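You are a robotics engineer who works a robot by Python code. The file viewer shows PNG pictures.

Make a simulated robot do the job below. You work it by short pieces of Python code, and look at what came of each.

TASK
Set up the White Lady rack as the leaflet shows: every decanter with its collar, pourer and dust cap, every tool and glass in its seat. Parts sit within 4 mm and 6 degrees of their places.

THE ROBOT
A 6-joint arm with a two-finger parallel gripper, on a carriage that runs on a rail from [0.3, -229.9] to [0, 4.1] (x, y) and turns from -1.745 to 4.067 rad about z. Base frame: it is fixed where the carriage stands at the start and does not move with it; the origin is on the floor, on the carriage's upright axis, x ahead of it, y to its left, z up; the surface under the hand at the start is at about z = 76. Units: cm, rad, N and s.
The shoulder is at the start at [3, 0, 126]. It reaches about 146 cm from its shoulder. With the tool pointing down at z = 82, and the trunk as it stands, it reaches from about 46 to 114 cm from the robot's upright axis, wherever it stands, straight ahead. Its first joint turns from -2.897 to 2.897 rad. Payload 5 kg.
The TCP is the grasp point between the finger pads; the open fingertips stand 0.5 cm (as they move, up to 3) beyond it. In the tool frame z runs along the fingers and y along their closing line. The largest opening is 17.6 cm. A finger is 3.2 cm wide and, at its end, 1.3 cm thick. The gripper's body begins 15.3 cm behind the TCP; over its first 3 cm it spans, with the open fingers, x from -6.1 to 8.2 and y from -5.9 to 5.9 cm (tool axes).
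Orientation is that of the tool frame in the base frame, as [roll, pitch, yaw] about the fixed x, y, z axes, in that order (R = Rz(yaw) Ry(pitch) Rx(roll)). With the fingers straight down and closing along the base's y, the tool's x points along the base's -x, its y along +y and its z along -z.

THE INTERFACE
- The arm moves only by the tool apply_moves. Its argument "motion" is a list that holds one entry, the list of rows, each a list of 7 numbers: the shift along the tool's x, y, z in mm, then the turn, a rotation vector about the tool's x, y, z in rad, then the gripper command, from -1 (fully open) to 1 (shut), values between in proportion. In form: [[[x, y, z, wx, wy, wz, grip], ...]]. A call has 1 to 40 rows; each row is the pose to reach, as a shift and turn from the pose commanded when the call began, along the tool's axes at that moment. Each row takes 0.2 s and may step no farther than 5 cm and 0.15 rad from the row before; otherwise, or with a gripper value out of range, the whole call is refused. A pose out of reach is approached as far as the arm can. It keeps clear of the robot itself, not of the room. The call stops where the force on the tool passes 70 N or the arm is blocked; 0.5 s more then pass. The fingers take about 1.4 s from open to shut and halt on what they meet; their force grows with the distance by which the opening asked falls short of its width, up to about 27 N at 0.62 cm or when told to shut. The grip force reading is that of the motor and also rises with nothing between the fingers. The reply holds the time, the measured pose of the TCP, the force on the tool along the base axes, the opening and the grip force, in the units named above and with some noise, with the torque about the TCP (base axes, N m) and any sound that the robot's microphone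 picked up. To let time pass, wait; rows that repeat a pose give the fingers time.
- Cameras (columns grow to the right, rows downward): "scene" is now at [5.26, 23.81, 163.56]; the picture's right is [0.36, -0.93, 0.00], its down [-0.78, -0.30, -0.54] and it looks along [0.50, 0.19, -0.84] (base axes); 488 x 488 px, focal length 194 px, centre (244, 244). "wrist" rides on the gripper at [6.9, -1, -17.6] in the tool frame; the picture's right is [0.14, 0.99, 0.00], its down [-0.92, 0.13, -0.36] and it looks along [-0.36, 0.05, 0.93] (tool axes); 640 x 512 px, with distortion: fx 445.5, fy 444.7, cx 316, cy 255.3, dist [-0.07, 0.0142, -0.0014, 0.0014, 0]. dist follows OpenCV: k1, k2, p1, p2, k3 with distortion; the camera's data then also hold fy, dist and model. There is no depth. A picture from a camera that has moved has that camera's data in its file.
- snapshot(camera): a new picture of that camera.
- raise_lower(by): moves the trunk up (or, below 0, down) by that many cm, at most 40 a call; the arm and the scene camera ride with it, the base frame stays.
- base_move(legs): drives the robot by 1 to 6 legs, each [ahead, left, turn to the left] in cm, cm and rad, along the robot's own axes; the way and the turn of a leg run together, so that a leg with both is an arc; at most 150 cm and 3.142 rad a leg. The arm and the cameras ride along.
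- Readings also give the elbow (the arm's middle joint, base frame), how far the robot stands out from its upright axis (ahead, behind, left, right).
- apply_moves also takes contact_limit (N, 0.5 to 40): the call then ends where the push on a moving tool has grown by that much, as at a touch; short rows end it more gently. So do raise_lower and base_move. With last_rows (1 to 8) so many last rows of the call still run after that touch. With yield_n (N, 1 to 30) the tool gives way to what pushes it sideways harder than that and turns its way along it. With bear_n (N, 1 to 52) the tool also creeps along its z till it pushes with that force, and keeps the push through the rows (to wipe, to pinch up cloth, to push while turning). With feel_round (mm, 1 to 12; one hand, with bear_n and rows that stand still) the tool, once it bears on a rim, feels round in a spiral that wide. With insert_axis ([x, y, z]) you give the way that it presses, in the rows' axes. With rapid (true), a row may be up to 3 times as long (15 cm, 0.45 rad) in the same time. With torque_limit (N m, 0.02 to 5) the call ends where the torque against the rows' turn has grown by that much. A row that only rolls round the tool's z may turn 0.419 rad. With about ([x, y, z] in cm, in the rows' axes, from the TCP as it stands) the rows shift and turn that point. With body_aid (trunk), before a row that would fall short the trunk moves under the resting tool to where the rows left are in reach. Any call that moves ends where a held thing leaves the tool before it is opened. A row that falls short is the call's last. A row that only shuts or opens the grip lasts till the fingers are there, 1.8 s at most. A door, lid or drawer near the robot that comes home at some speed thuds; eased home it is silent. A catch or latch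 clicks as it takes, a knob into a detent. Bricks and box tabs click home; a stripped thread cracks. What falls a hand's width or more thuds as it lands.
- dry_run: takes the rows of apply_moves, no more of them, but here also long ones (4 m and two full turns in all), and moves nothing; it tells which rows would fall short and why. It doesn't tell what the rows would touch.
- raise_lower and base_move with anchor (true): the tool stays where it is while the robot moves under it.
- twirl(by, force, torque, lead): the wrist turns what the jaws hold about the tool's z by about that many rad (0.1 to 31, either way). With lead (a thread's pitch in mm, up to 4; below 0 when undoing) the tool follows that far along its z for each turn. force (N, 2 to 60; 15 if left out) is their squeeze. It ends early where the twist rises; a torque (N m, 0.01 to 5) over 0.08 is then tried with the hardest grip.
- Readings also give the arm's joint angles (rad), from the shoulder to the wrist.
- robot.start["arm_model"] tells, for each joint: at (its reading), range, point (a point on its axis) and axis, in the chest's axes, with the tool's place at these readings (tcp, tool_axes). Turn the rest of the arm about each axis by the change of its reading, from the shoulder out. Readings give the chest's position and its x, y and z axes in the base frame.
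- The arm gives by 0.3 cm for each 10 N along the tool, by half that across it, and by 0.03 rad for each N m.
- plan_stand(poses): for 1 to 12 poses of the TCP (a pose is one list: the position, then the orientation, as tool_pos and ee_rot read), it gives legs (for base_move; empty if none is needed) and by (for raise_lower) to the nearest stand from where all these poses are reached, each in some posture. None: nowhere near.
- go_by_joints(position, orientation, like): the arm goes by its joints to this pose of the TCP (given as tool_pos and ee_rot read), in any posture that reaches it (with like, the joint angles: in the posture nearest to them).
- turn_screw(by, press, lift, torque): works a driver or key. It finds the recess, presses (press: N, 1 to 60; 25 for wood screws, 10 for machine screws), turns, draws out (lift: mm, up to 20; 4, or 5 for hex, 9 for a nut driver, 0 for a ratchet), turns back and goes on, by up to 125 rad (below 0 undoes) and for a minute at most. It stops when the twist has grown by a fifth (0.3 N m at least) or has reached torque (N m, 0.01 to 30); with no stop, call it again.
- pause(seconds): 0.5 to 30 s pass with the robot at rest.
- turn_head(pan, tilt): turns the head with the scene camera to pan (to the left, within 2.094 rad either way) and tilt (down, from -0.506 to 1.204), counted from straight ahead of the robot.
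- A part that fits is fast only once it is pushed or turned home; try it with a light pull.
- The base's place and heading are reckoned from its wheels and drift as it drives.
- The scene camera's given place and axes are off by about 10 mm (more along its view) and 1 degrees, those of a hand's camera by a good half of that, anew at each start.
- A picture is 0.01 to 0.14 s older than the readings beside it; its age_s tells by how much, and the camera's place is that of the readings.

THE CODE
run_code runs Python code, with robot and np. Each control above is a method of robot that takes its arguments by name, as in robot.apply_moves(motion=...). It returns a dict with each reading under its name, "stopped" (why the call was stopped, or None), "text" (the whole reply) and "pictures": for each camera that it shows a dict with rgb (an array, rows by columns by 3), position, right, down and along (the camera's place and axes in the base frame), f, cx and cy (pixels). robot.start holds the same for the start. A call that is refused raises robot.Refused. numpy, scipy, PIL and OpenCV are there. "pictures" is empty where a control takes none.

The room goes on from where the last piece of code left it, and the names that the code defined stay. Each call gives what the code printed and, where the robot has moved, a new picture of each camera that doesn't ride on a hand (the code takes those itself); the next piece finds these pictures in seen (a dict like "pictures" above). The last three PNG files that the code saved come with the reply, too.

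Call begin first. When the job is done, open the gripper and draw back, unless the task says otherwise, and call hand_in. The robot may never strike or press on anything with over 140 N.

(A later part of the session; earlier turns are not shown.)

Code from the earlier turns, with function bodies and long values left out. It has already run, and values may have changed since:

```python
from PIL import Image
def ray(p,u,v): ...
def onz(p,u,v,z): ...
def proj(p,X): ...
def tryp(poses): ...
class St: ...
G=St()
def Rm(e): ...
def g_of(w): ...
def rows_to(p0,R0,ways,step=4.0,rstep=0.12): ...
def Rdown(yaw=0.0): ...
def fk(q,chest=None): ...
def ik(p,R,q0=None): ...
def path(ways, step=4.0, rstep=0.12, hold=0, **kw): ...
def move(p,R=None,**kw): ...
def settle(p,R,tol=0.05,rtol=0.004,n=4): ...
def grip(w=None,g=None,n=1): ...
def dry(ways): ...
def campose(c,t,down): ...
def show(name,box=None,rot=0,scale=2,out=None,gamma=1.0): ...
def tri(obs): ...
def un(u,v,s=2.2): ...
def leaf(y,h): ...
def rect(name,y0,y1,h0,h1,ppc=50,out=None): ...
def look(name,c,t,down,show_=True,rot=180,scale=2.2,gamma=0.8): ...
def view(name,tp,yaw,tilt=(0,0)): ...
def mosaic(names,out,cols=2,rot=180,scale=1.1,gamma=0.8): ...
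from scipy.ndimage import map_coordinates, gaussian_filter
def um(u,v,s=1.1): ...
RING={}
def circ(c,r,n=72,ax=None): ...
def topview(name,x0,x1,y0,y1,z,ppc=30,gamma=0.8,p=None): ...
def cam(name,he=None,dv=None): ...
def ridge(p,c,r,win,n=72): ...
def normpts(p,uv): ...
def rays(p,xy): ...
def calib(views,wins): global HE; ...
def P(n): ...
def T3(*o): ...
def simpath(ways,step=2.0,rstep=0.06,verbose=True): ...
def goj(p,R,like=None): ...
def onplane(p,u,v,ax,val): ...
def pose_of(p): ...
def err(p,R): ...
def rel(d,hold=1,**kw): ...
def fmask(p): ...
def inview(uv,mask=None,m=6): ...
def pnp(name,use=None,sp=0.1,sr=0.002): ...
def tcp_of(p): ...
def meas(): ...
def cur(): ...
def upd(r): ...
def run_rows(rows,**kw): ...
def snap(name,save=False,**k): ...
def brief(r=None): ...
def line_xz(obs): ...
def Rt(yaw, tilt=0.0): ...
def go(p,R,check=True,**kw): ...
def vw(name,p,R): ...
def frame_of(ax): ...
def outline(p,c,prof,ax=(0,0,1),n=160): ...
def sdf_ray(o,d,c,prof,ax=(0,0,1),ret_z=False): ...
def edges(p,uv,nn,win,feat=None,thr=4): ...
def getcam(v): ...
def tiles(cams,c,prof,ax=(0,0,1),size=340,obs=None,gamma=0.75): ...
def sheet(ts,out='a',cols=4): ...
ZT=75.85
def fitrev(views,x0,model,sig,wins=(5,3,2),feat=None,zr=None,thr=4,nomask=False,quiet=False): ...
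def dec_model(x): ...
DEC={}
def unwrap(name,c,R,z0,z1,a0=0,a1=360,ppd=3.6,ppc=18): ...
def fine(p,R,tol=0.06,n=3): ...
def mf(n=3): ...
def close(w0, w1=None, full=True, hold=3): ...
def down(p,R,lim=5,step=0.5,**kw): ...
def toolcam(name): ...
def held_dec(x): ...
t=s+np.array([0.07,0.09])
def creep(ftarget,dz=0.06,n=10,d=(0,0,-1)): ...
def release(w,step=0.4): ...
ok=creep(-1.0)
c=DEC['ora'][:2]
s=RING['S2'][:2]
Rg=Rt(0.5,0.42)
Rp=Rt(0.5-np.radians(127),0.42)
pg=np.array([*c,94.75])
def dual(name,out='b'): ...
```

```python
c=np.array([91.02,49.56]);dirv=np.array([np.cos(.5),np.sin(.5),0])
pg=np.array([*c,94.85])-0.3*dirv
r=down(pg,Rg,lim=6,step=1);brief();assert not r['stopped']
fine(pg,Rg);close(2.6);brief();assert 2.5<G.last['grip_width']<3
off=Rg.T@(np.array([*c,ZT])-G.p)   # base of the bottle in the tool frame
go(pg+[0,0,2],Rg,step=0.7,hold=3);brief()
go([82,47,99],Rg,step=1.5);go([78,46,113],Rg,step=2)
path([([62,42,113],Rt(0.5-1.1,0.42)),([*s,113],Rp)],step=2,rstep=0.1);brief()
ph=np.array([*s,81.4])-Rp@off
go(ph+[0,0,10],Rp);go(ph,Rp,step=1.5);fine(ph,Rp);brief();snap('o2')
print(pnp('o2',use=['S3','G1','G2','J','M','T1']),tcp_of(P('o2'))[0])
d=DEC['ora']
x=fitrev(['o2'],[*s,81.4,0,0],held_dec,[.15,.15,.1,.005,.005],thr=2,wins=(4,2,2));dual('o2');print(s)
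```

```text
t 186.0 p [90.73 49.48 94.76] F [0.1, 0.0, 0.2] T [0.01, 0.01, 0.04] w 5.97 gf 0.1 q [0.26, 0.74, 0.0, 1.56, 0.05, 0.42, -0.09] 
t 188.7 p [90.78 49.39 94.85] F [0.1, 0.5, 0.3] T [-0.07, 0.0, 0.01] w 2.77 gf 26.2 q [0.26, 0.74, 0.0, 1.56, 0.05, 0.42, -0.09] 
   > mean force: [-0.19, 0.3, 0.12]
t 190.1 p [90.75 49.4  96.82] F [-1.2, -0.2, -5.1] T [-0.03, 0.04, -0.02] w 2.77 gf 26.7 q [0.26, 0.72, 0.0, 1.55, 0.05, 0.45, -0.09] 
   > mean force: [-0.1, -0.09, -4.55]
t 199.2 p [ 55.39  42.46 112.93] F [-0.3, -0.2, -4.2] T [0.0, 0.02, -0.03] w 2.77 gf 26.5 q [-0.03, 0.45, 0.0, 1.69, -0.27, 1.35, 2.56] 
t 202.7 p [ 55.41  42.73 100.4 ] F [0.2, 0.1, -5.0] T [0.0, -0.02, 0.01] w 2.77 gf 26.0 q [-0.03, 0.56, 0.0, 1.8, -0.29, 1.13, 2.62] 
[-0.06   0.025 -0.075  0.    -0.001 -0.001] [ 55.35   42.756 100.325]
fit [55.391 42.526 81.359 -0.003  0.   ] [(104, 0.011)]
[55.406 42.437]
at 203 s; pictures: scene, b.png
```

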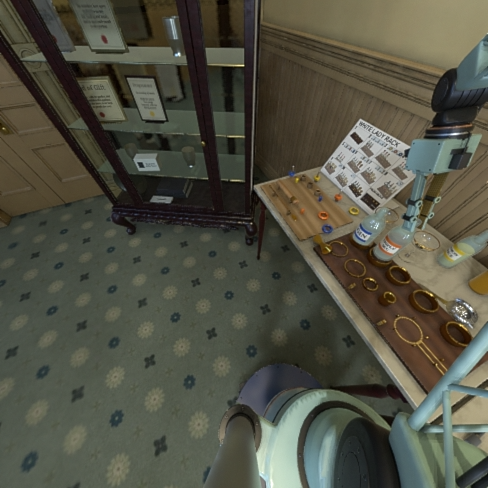

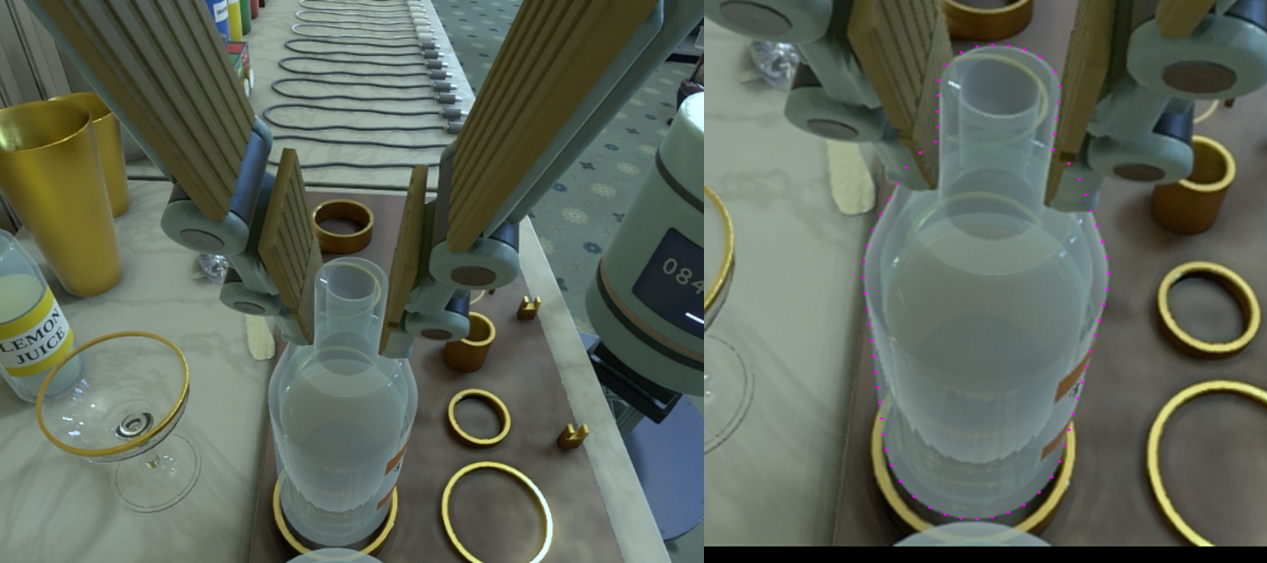

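```python
def seat_dec(ph,Rp,corr,drop,wopen=6.0):
    t=ph+np.array([*corr,0]);go(t-[0,0,0.2],Rp)
    r=down(t-[0,0,drop-0.25],Rp,lim=4,step=0.4);brief()
    if r['stopped'] and G.p[2]>t[2]-drop+0.6: print('EARLY');return False
    if not creep(-1.0,dz=0.08,n=14): return False
    print('dropped by',t[2]-G.p[2]);release(wopen);brief();return True
if seat_dec(ph,Rp,s-x[:2],3.85):
    go(G.p-Rp[:,2]*3,Rp,step=1.5);go([55,43,110],Rp,step=2);snap('o3');show('o3',rot=180,scale=1.3,gamma=.8,out='b')
```

```text
t 205.4 p [55.46 42.6  96.76] F [-0.6, -0.3, -5.0] T [-0.05, -0.01, -0.02] w 2.77 gf 26.9 q [-0.03, 0.6, 0.0, 1.83, -0.3, 1.07, 2.64] 
  z 96.68 [-0.14  0.23 -4.58]
  z 96.60 [-0.36  0.05 -4.88]
  z 96.52 [-0.1  -0.26 -5.  ]
  z 96.44 [ 0.01  0.21 -4.94]
  z 96.36 [ 0.27  0.49 -3.77]
  z 96.28 [ 0.51  0.36 -0.42]
dropped by 4.125225386659153
t 215.6 p [55.46 42.6  96.28] F [0.7, 0.7, 0.3] T [-0.01, 0.02, -0.04] w 6.02 gf 0.1 q [-0.03, 0.6, 0.0, 1.82, -0.3, 1.07, 2.65] 
   > mean force: [-0.14, -0.13, -0.21]
at 218 s; pictures: scene, b.png
```

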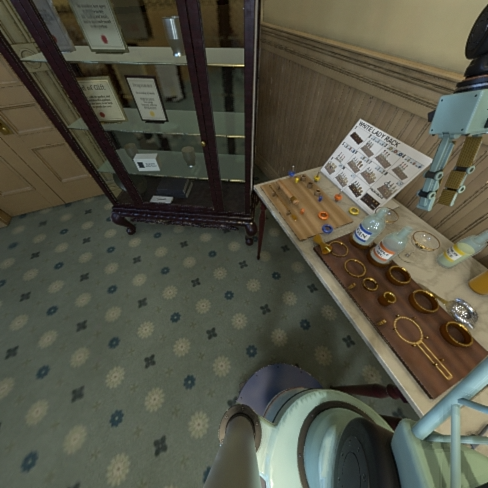

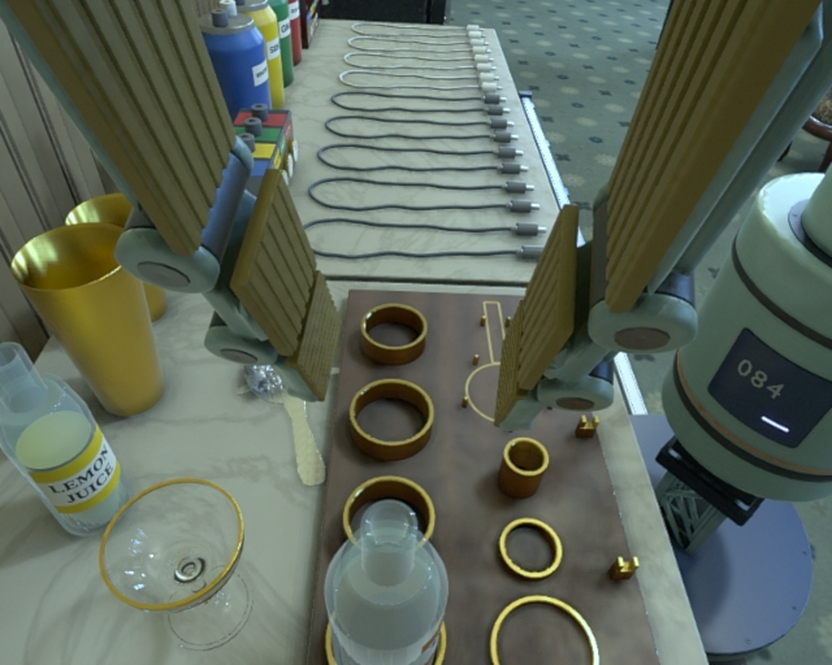

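```python
Rg=Rt(-0.3);Rp=Rt(-0.3+np.radians(36));c=DEC['lem'][:2];s=RING['S3'][:2];d=DEC['lem']
go([72,35,110],Rg);go([*c,106],Rg);go([*c,100],Rg);fine([*c,100],Rg);snap('e1')
x=fitrev(['e1'],DEC['lem'],dec_model,[.2,.2,1e-3,1e-3,1e-3,1e-3,1e-3,1e-3,1e-3],thr=2,wins=(4,2,2));dual('e1','a')
assert np.linalg.norm(x[:2]-c)<0.3
c=(c+2*x[:2])/3;pg=np.array([*c,94.5])
r=down(pg,Rg,lim=6,step=1);brief();assert not r['stopped']
fine(pg,Rg);close(2.6);brief();assert 2.5<G.last['grip_width']<3
off=Rg.T@(np.array([*c,ZT])-G.p)
go(pg+[0,0,2],Rg,step=0.7,hold=3);brief()
go([*c,110],Rg,step=2);go([*s,110],Rp,step=2)
ph=np.array([*s,81.4])-Rp@off
go(ph,Rp,step=1.5);fine(ph,Rp);brief();snap('e2')
print(pnp('e2',use=['G1','G2','J','M','T1','ST']),tcp_of(P('e2'))[0])
x=fitrev(['e2'],[*s,81.4,0,0],held_dec,[.15,.15,.1,.005,.005],thr=2,wins=(4,2,2));dual('e2');print(s)
```

```text
fit [81.09  30.656  3.043  1.387 19.4   12.37  15.219  2.486  0.42 ] [(104, 0.024)]
t 226.6 p [81.04 30.57 94.34] F [0.1, -0.7, 0.1] T [-0.02, 0.02, 0.02] w 6.02 gf 0.0 q [0.4, 0.69, 0.0, 1.62, 0.0, 0.84, 0.6] 
t 229.6 p [81.08 30.66 94.49] F [0.2, -0.9, 0.2] T [0.0, -0.01, 0.01] w 2.72 gf 26.4 q [0.4, 0.68, 0.0, 1.61, 0.0, 0.84, 0.6] 
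   > mean force: [-0.29, -0.17, 0.0]
t 230.9 p [81.07 30.68 96.5 ] F [-0.5, 0.3, -4.5] T [-0.03, 0.0, 0.03] w 2.72 gf 26.9 q [0.4, 0.66, 0.0, 1.6, -0.0, 0.87, 0.6] 
   > mean force: [-0.42, -0.22, -3.76]
t 238.5 p [ 55.46  33.26 100.07] F [0.6, 0.2, -4.5] T [0.02, -0.01, 0.04] w 2.72 gf 26.8 q [0.23, 0.36, 0.0, 2.11, -0.0, 0.67, 0.15] 
[ 0.005 -0.057  0.082  0.002  0.     0.   ] [ 55.459  33.237 100.154]
fit [55.438 33.193 81.377 -0.005 -0.   ] [(75, 0.016)]
[55.419 33.237]
at 239 s; pictures: scene, a.png, b.png
```

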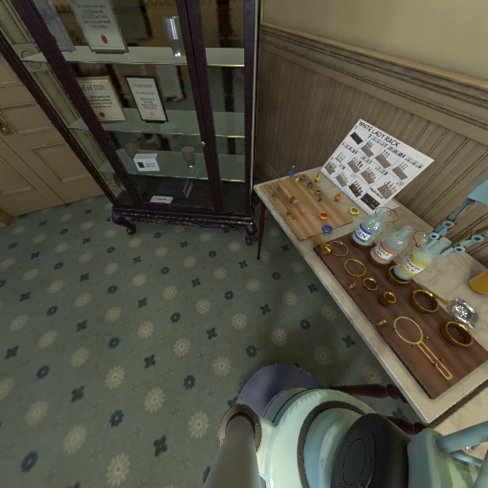

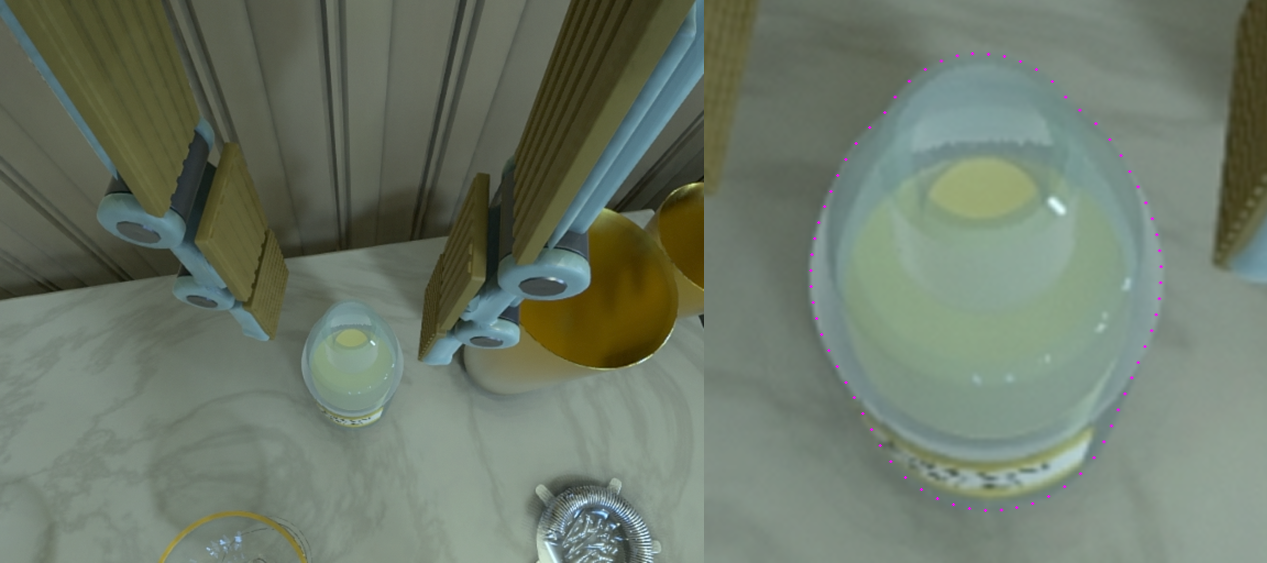

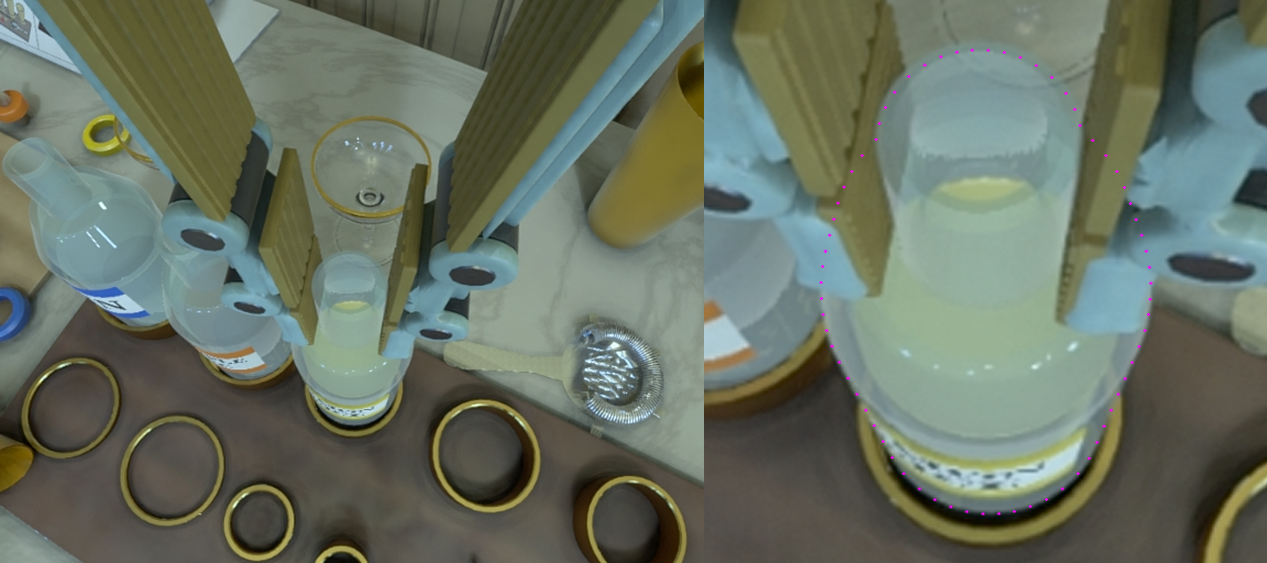

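```python
if seat_dec(ph,Rp,s-x[:2],4.05):
    go([*s,107],Rp,step=2);grip(g=-1)
    vw('n1',[46,43,101],Rt(0,0.2))
    vw('n2',[54,34,104],Rt(0.9,0.1))
    vw('n3',[54,50,104],Rt(-0.9,0.1))
    ts=[];NECK={}
    for n in['n1','n2','n3']: print(pnp(n,use=['G1','G2','J','M','T1','ST','T2']))
    for k,sk in[('gin','S1'),('ora','S2'),('lem','S3')]:
        d=DEC[k];x=fitrev(['n1','n2','n3'],[*RING[sk][:2],77.45,0,0],held_dec,[.15,.15,.15,.002,.002],thr=2,wins=(3,2,2));ts+=tiles(*G.fit[:4]);NECK[k]=x;print(x[:2]-RING[sk][:2])
    sheet(ts,cols=3);show('n1',rot=180,scale=2,gamma=.8,out='b')
    Image.fromarray(np.vstack([unwrap('n1',NECK[k],DEC[k][2]+0.02,79.5,88.5,90,270,ppd=6) for k in['gin','ora','lem']])).save('c.png')
```

```text
t 241.5 p [55.38 33.25 96.2 ] F [0.3, 0.0, -5.1] T [0.02, -0.03, 0.0] w 2.72 gf 26.3 q [0.23, 0.41, 0.0, 2.14, -0.0, 0.59, 0.15] 
  z 96.12 [ 0.18 -0.13 -4.11]
  z 96.04 [-0.1  -0.37 -3.23]
  z 95.96 [ 0.06 -0.74  0.09]
dropped by 4.083180784386755
t 248.6 p [55.38 33.25 95.96] F [0.0, -0.3, 0.2] T [-0.02, 0.01, 0.02] w 5.95 gf 0.1 q [0.23, 0.41, 0.0, 2.14, -0.0, 0.59, 0.15] 
   > mean force: [-0.05, 0.08, -0.2]
n1 [ 45.92  43.09 100.93] [-0.08  0.27  0.    2.26 -0.3   0.49  1.05]
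n2 [ 54.14  33.83 104.08] [ 0.24  0.27  0.    2.15  0.08  0.63 -0.49]
n3 [ 53.92  50.1  103.97] [-0.05  0.42  0.    1.9  -0.13  0.84  1.75]
[-0.055  0.047  0.1   -0.    -0.001 -0.   ]
[-0.045  0.032  0.016  0.001 -0.001 -0.001]
[-0.074 -0.028  0.029 -0.001 -0.001  0.   ]
fit [55.509 52.45  77.5   -0.001 -0.   ] [(134, 0.031), (124, 0.035), (152, 0.025)]
[0.119 0.013]
fit [55.508 42.412 77.426  0.    -0.001] [(130, 0.025), (138, 0.028), (141, 0.023)]
[ 0.103 -0.025]
fit [55.383 33.213 77.387  0.001  0.   ] [(138, 0.054), (150, 0.037), (113, 0.047)]
[-0.036 -0.024]
at 259 s; pictures: scene, a.png, b.png, c.png
```

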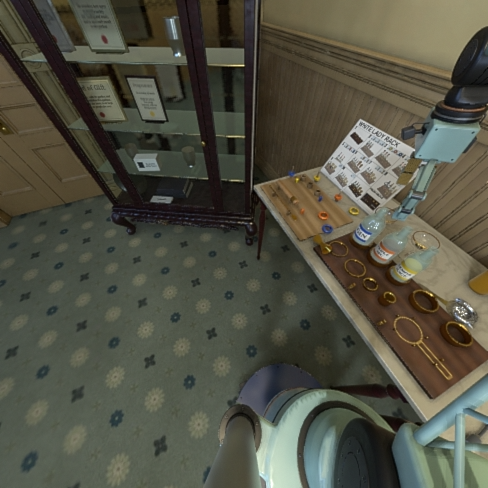

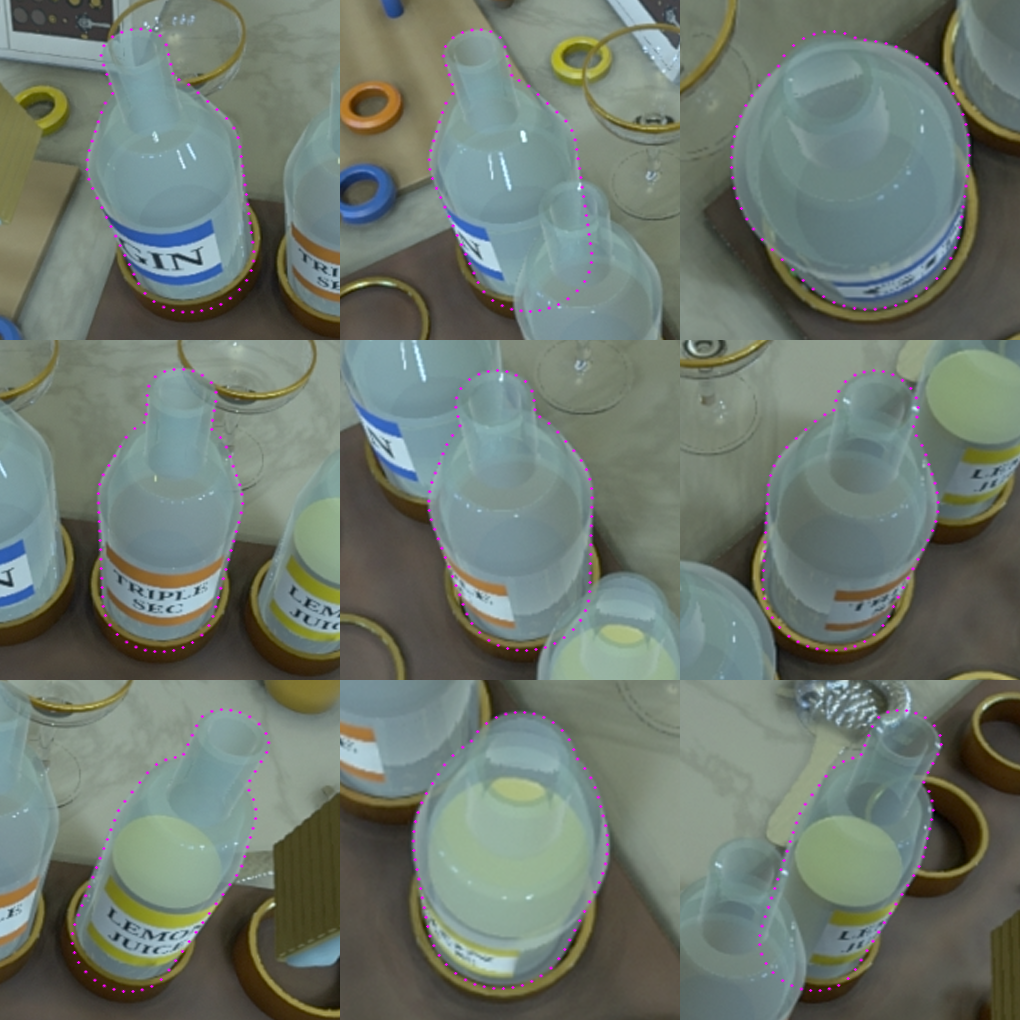

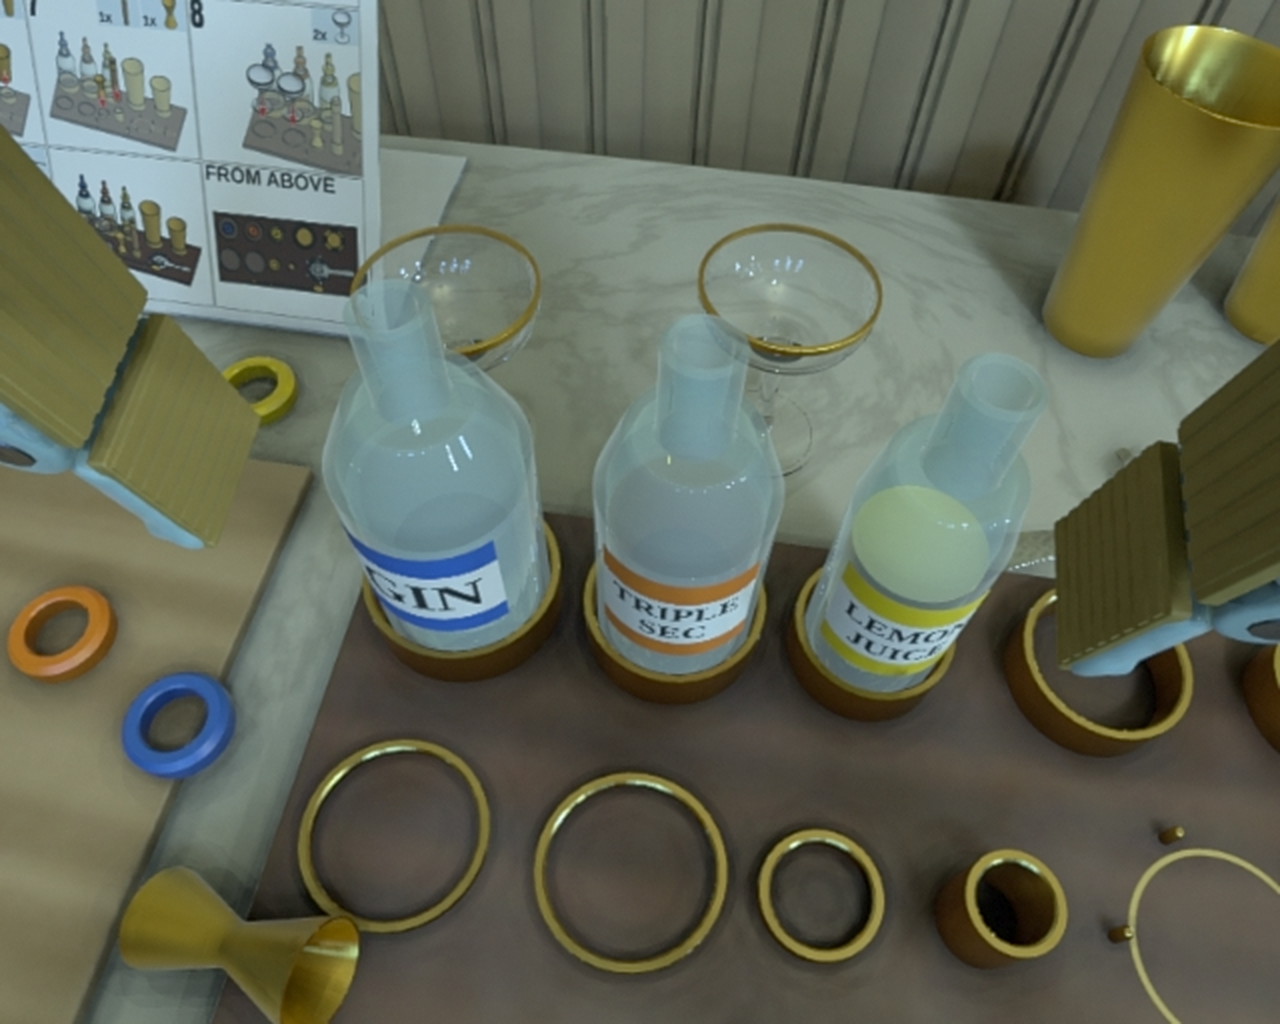

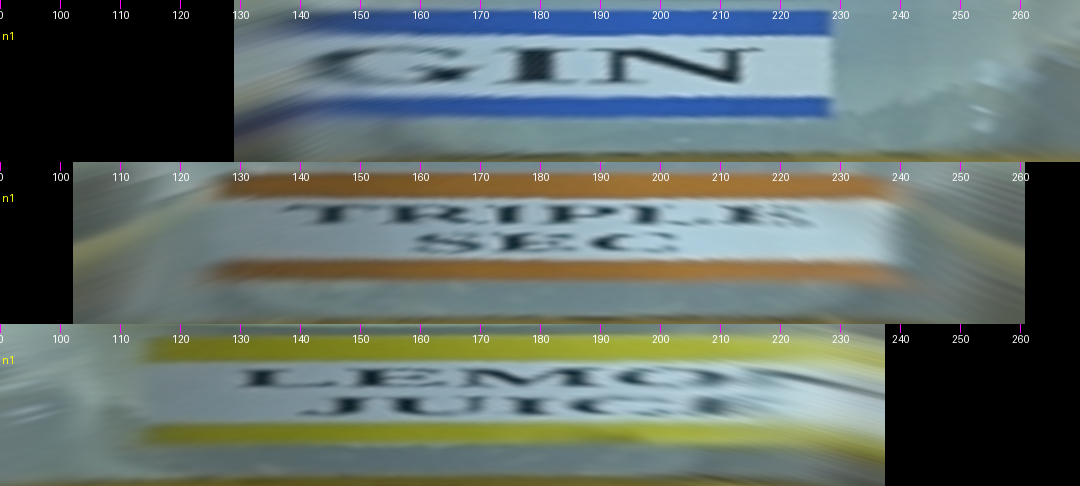

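```python
ZT0=75.85;ZT=76.0;ZM=76.6
def col_model(x): # x,y,z0,R,h,ch, lean
    return np.array(x[:3]),[(0,x[3]-x[5]),(x[5],x[3]),(x[4]-x[5],x[3]),(x[4],x[3]-x[5])],(x[6],x[7],1)
def featc(k):
    def f(a):
        a=gaussian_filter(a,(0.5,0.5,0));R_,G_,B_=a[...,0],a[...,1],a[...,2]
        return {'b':B_-R_,'o':2*(R_-G_)+0.5*(R_-B_),'y':G_+0.5*R_-1.5*B_}[k]
    return f
print(tri([(P('m2'),*un(939,691)),(P('c4'),*um(1077,758)),(P('c3'),*um(501,921))]))
COL={};ts=[]
for k,x0,vs in[('b',[46.3,64.3,76.6],['m2','c4','c10','c11','c12','c15'][:5]+['c14']),('o',[50.4,71.5,76.6],['m2','c1','c2','c4','c11','c14']),('y',[67.4,68.6,76],['m2','l0','c4','c10','d1','c17'])]:
    COL[k]=fitrev(vs,x0+[2.5,1.2,0.25,0,0],col_model,[.3,.3,.3,.2,.3,.1,.03,.03],feat=featc(k),wins=(6,3,2));ts+=tiles(*G.fit[:4],size=230)
sheet(ts,cols=6)
def pour_model(x): # x,y,z0, rc0, rc1, h1, R, h2, rs0, rs1, H
    return np.array(x[:3]),[(0,x[3]),(x[5]-1e-3,x[4]),(x[5],x[6]-.15),(x[5]+.15,x[6]),(x[7]-.15,x[6]),(x[7],x[6]-.15),(x[7]+1e-3,x[8]),(x[10],x[9])],(0,0,1)
POU={};ts=[]
for k,x0,vs in[('b',[53.5,106.1,76],['m3','c1']),('o',[64.8,78.8,76],['m2','m3','c4','c11','c12','c14']),('y',[64.45,96.75,76],['m2','m3','l0','c1'])]:
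    POU[k]=fitrev(vs,x0+[0.8,1.0,2.0,1.8,3.3,0.5,0.35,7.0],pour_model,[.3,.3,.05,.2,.2,.4,.2,.4,.1,.1,.3],wins=(5,3,2),thr=3);ts+=tiles(*G.fit[:4])
sheet(ts,'b')
```

```text
(array([46.992, 63.945, 78.14 ]), [0.046, 0.076, 0.093])
fit [46.997 63.966 76.96   2.37   1.378  0.279  0.011 -0.02 ] [(160, 0.021), (112, 0.02), (156, 0.016), (111, 0.023), (134, 0.028), (98, 0.016)]
fit [50.37  71.453 77.099  2.356  1.327  0.275 -0.007 -0.03 ] [(152, 0.01), (85, 0.092), (130, 0.021), (106, 0.01), (125, 0.061), (86, 0.023)]
fit [67.246 68.634 76.028  2.343  1.269  0.231 -0.017 -0.019] [(122, 0.026), (69, 0.016), (109, 0.011), (134, 0.019), (125, 0.03), (102, 0.056)]
fit [ 53.557 106.141  76.007   0.635   0.993   2.301   1.709   3.683   0.495   0.374   6.761] [(128, 0.013), (95, 0.023)]
fit [64.734 78.804 75.989  0.9    0.946  2.018  1.689  3.45   0.454  0.357  6.627] [(118, 0.025), (138, 0.045), (110, 0.015), (90, 0.032), (98, 0.034), (77, 0.059)]
fit [64.363 96.669 76.005  0.564  0.973  2.131  1.717  3.496  0.452  0.364  6.637] [(130, 0.016), (126, 0.013), (127, 0.009), (94, 0.061)]
at 259 s; pictures: a.png, b.png
```

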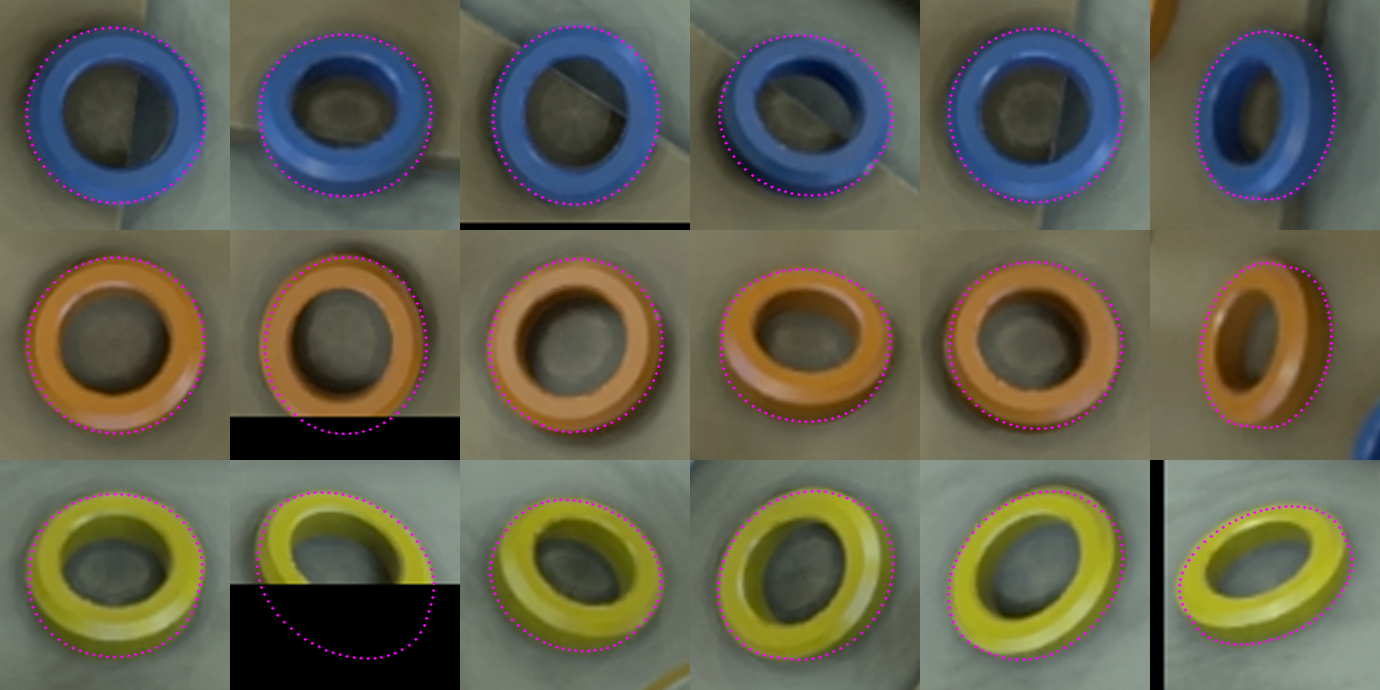

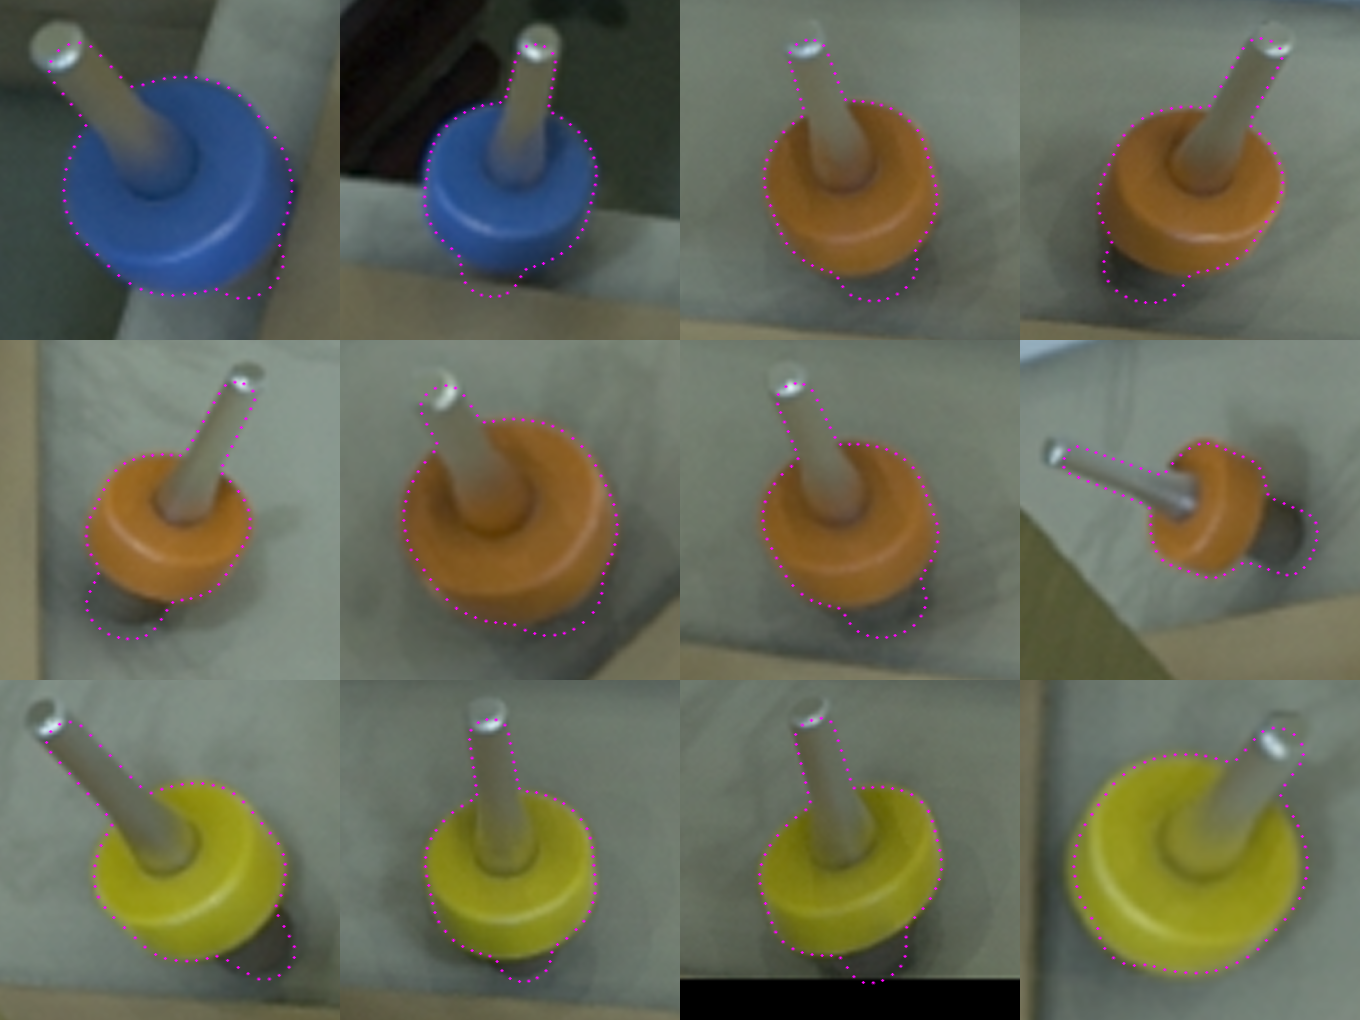

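```python
go([50,60,108],Rt(0));grip(w=4.7)
R0_=Rt(0);go([48.5,84,100],R0_);go([48.5,84,81.2],R0_,step=2);fine([48.5,84,81.2],R0_)
z0=G.p[2];f0=mf(4)
r=down([48.5,84,79.3],R0_,lim=2.5,step=0.15);brief()
print(mf(4))
go(G.p+[0,0,0.25],R0_)
creep(1.5,dz=0.06,n=10)
go([48.5,84,88],R0_,step=2)
```

```text
t 271.6 p [48.63 84.02 80.12] F [0.4, 0.3, -0.3] T [0.01, 0.03, -0.04] w 4.71 gf 0.0 q [-0.33, 0.93, 0.0, 1.44, 0.0, 0.78, 1.03] STOP stopped in row 10: the force on the tool changed by as much as was asked; the commanded pose now lies on the row's line, as far along as the tool got
   > stopped in row 10: the force on the tool changed by as much as was asked; the commanded pose now lies on the row's line, as far along as the tool got
[-0.09 -0.27  0.32]
  z 80.32 [ 0.09 -0.39  0.15]
  z 80.26 [-0.04  0.35  0.1 ]
  z 80.20 [0.27 0.04 0.17]
  z 80.14 [-0.07  0.21  0.19]
  z 80.08 [-0.21 -0.14  2.2 ]
at 280 s; pictures: scene
```

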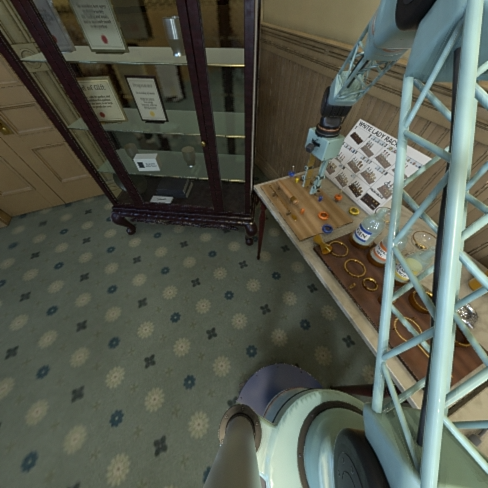

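```python
def pick_collar(k,yaw,zg,wopen=6.4):
    Rg=Rt(yaw);c=COL[k][:2].copy()
    go([*c,G.p[2]],Rg);grip(w=wopen);go([*c,zg+3],Rg,step=2.5);fine([*c,zg+3],Rg);snap('k1')
    x=fitrev(['k1'],COL[k][:6].tolist()+[0,0],col_model,[.3,.3,.02,.01,.01,.01,.002,.002],feat=featc(k),wins=(6,3,2));t=tiles(*G.fit[:4])
    assert np.linalg.norm(x[:2]-c)<0.4
    c=x[:2];pg=np.array([*c,zg]);go(pg+[0,0,1.6],Rg)
    r=down(pg,Rg,lim=3,step=0.4);brief();assert not r['stopped']
    close(4.6);brief();assert 4.3<G.last['grip_width']<4.9
    off=Rg.T@(x[:3]-G.p)
    go(pg+[0,0,3],Rg,step=1);snap('k2')
    y=fitrev(['k2'],[*(G.p+Rg@off),*COL[k][3:6],0,0],col_model,[.2,.2,.03,.01,.01,.01,.02,.02],feat=featc(k),wins=(4,3,2));t+=tiles(*G.fit[:4])
    print('off',off,G.Ra.T@(y[:3]-G.p));sheet(t,'a',2)
    return Rg,G.Ra.T@(y[:3]-G.p)
Rg,off=pick_collar('b',0.5,80.35)
show('k2',rot=180,scale=1.3,gamma=.8,out='b')
```

```text
fit [46.958 63.884 76.959  2.369  1.378  0.28   0.     0.   ] [(142, 0.02)]
t 285.8 p [46.99 63.97 80.35] F [0.3, 0.4, 0.7] T [0.0, -0.02, -0.01] w 6.4 gf 0.1 q [-0.21, 0.74, 0.0, 1.91, -0.0, 0.49, 0.42] 
t 287.7 p [46.99 63.97 80.35] F [0.6, 1.0, -0.2] T [-0.04, -0.03, 0.0] w 4.69 gf 25.1 q [-0.21, 0.74, 0.0, 1.91, -0.0, 0.49, 0.42] 
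   > mean force: [0.18, 0.03, 0.14]
fit [46.908 63.868 79.969  2.372  1.379  0.278 -0.002 -0.002] [(96, 0.01)]
off [ 0.073 -0.058  3.391] [ 0.033 -0.013  3.387]
at 289 s; pictures: scene, a.png, b.png
```

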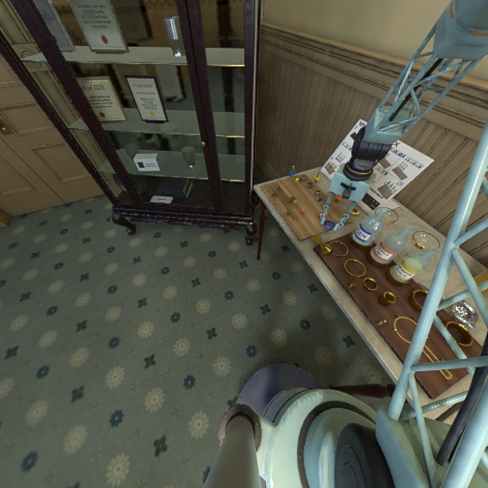

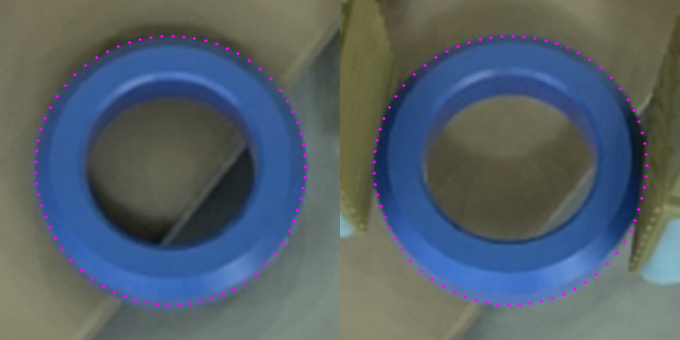

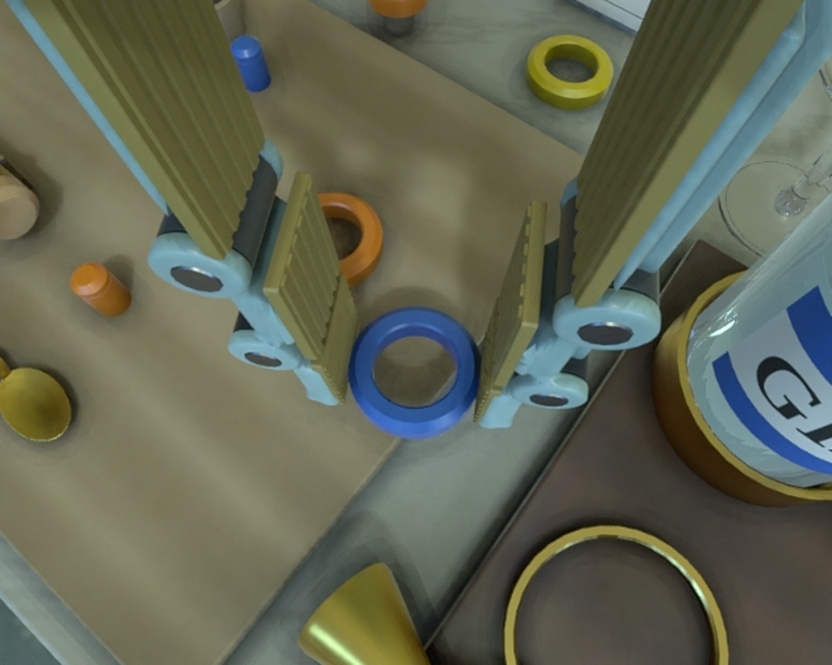

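```python
NK={'b':'gin','o':'ora','y':'lem'}
def locate_neck(name,k):
    global d
    d=DEC[NK[k]];print('pnp',pnp(name,use=['G1','G2','J','M','T1','ST','T2']))
    tv=tcp_of(P(name))[0]
    x=fitrev([name],[*NECK[NK[k]][:3],0,0],held_dec,[.1,.1,.01,.001,.001],thr=2,wins=(3,2,2),zr=(5,14.5))
    return tv,x
def hover_collar(k,Rp,off):
    go([*G.p[:2],104],Rp,step=3);n=NECK[NK[k]]
    ph=np.array([n[0],n[1],97.5])-Rp@off
    go([*ph[:2],104],Rp,step=3);go(ph,Rp,step=1.5);fine(ph,Rp);snap('k3');brief()
    tv,x=locate_neck('k3',k);cc=tv+G.Ra@off
    print('collar centre',cc,'neck now',x[:2],'neck before',n[:2]);dual('k3')
    return ph,(x[:2]+n[:2])/2-cc[:2]
Rp=Rt(0);ph,corr=hover_collar('b',Rp,off);print(corr)
```

```text
t 293.1 p [ 55.55  52.49 100.89] F [0.5, 0.0, 0.2] T [-0.01, -0.02, 0.01] w 4.69 gf 25.8 q [-0.01, 0.48, 0.0, 1.86, -0.0, 0.8, 0.72] 
pnp [-0.027 -0.001  0.005 -0.     0.     0.   ]
fit [55.477 52.436 77.499 -0.    -0.   ] [(57, 0.009)]
collar centre [55.479 52.468 97.504] neck now [55.477 52.436] neck before [55.509 52.45 ]
[ 0.014 -0.026]
at 293 s; pictures: scene, b.png
```

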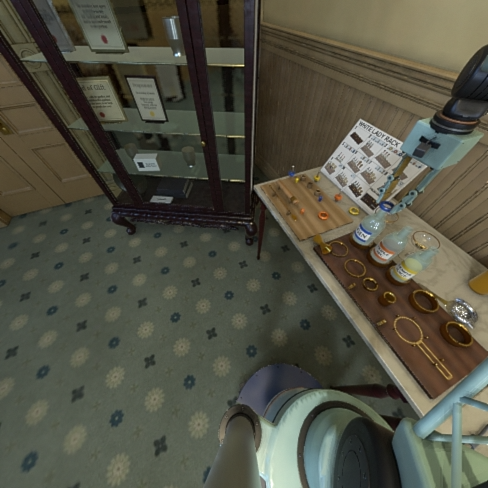

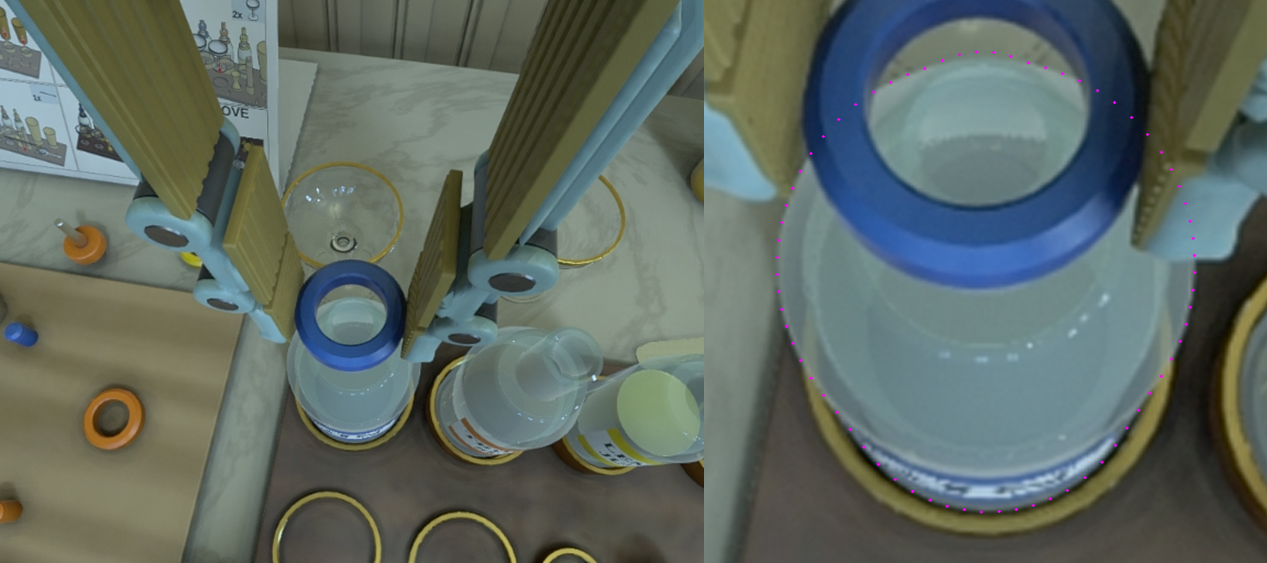

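```python
def place_collar(ph,Rp,corr):
    t=ph+np.array([*corr,0])
    r=down([t[0],t[1],95.6],Rp,lim=2.5,step=0.35);brief()
    if not r['stopped'] or G.p[2]>96.7: print('NOT AS EXPECTED');return False
    creep(1.0,dz=0.06,n=5);snap('k4')
    release(6.4);go([t[0],t[1],104],Rp,step=2);snap('k5');mosaic(['k4','k5'],'a');return True
place_collar(ph,Rp,corr)
```

```text
t 296.9 p [55.44 52.46 95.99] F [-1.0, -0.2, 0.9] T [0.01, -0.01, -0.02] w 4.69 gf 24.8 q [-0.01, 0.53, 0.0, 1.9, -0.0, 0.71, 0.72] STOP stopped in row 16: the force on the tool changed by as much as was asked; the commanded pose now lies on the row's line, as far along as the tool got
   > stopped in row 16: the force on the tool changed by as much as was asked; the commanded pose now lies on the row's line, as far along as the tool got
  z 95.93 [ 0.02 -0.4   2.62]
at 302 s; pictures: scene, a.png
```

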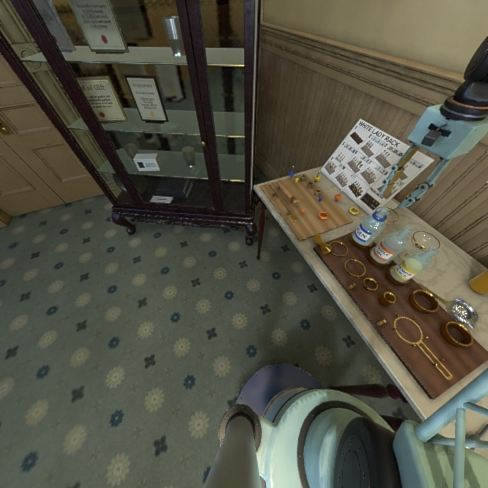

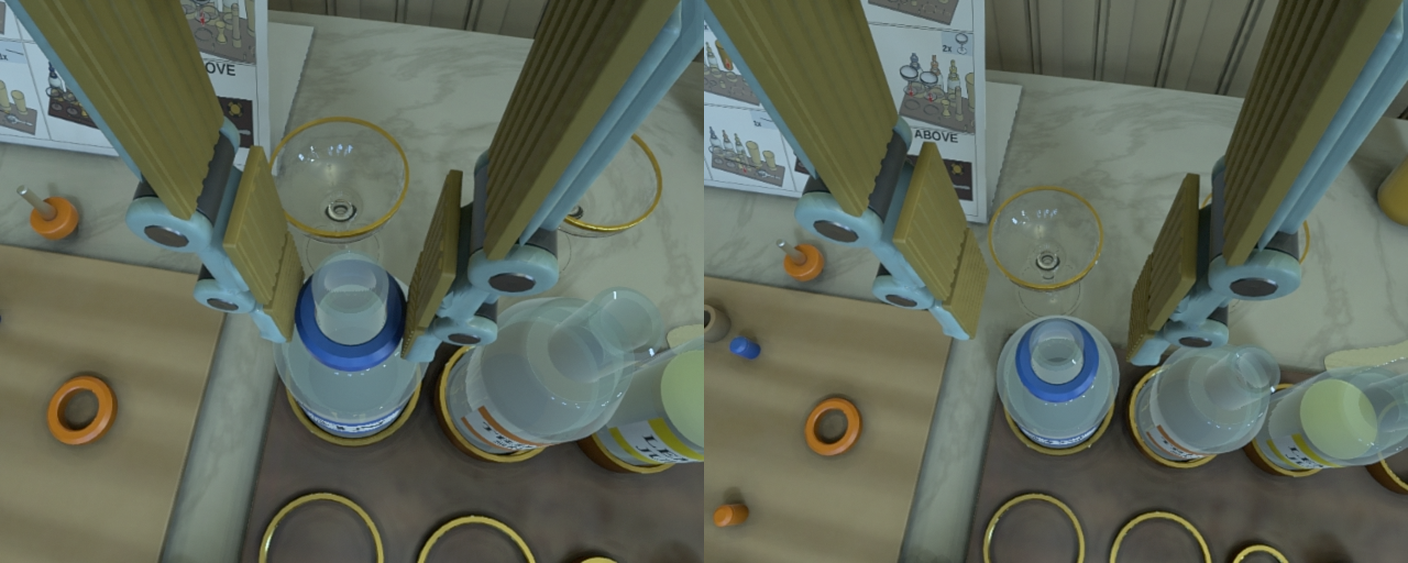

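```python
COL['o'][2]=76.96;COL['o'][3:6]=COL['b'][3:6]
Rg,off=pick_collar('o',0.3,80.35)
ph,corr=hover_collar('o',Rp,off);print(corr)
if np.linalg.norm(corr)<0.25: place_collar(ph,Rp,corr)
```

```text
fit [50.326 71.396 76.962  2.374  1.379  0.278 -0.     0.   ] [(160, 0.008)]
t 308.0 p [50.33 71.42 80.33] F [0.2, 0.5, 0.0] T [-0.03, 0.0, 0.0] w 6.37 gf 0.1 q [-0.23, 0.82, 0.0, 1.7, 0.0, 0.62, 0.63] 
t 310.4 p [50.33 71.42 80.33] F [-0.3, 0.2, -0.1] T [0.0, 0.01, 0.0] w 4.83 gf 25.7 q [-0.23, 0.82, 0.0, 1.71, 0.0, 0.62, 0.64] 
   > mean force: [0.06, 0.02, 0.02]
fit [50.364 71.431 80.012  2.375  1.38   0.277 -0.006 -0.003] [(100, 0.012)]
off [ 0.011 -0.026  3.37 ] [-0.035 -0.011  3.363]
t 317.7 p [ 55.47  42.42 100.86] F [0.4, -0.3, 0.1] T [0.01, 0.0, 0.01] w 4.73 gf 24.6 q [0.11, 0.4, 0.0, 2.0, 0.0, 0.73, 0.6] 
pnp [-0.055  0.007  0.095  0.     0.001 -0.001]
fit [55.499 42.422 77.427 -0.    -0.   ] [(54, 0.017)]
collar centre [55.433 42.431 97.588] neck now [55.499 42.422] neck before [55.508 42.412]
[ 0.071 -0.014]
t 321.7 p [55.47 42.53 95.82] F [0.0, -0.4, -0.2] T [-0.01, 0.03, -0.04] w 4.73 gf 23.6 q [0.11, 0.46, 0.0, 2.04, 0.0, 0.64, 0.6] STOP stopped in row 16: the force on the tool changed by as much as was asked; the commanded pose now lies on the row's line, as far along as the tool got
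   > stopped in row 16: the force on the tool changed by as much as was asked; the commanded pose now lies on the row's line, as far along as the tool got
  z 95.76 [0.12 0.25 0.48]
  z 95.70 [-0.23 -0.04  2.81]
at 328 s; pictures: scene, b.png, a.png
```

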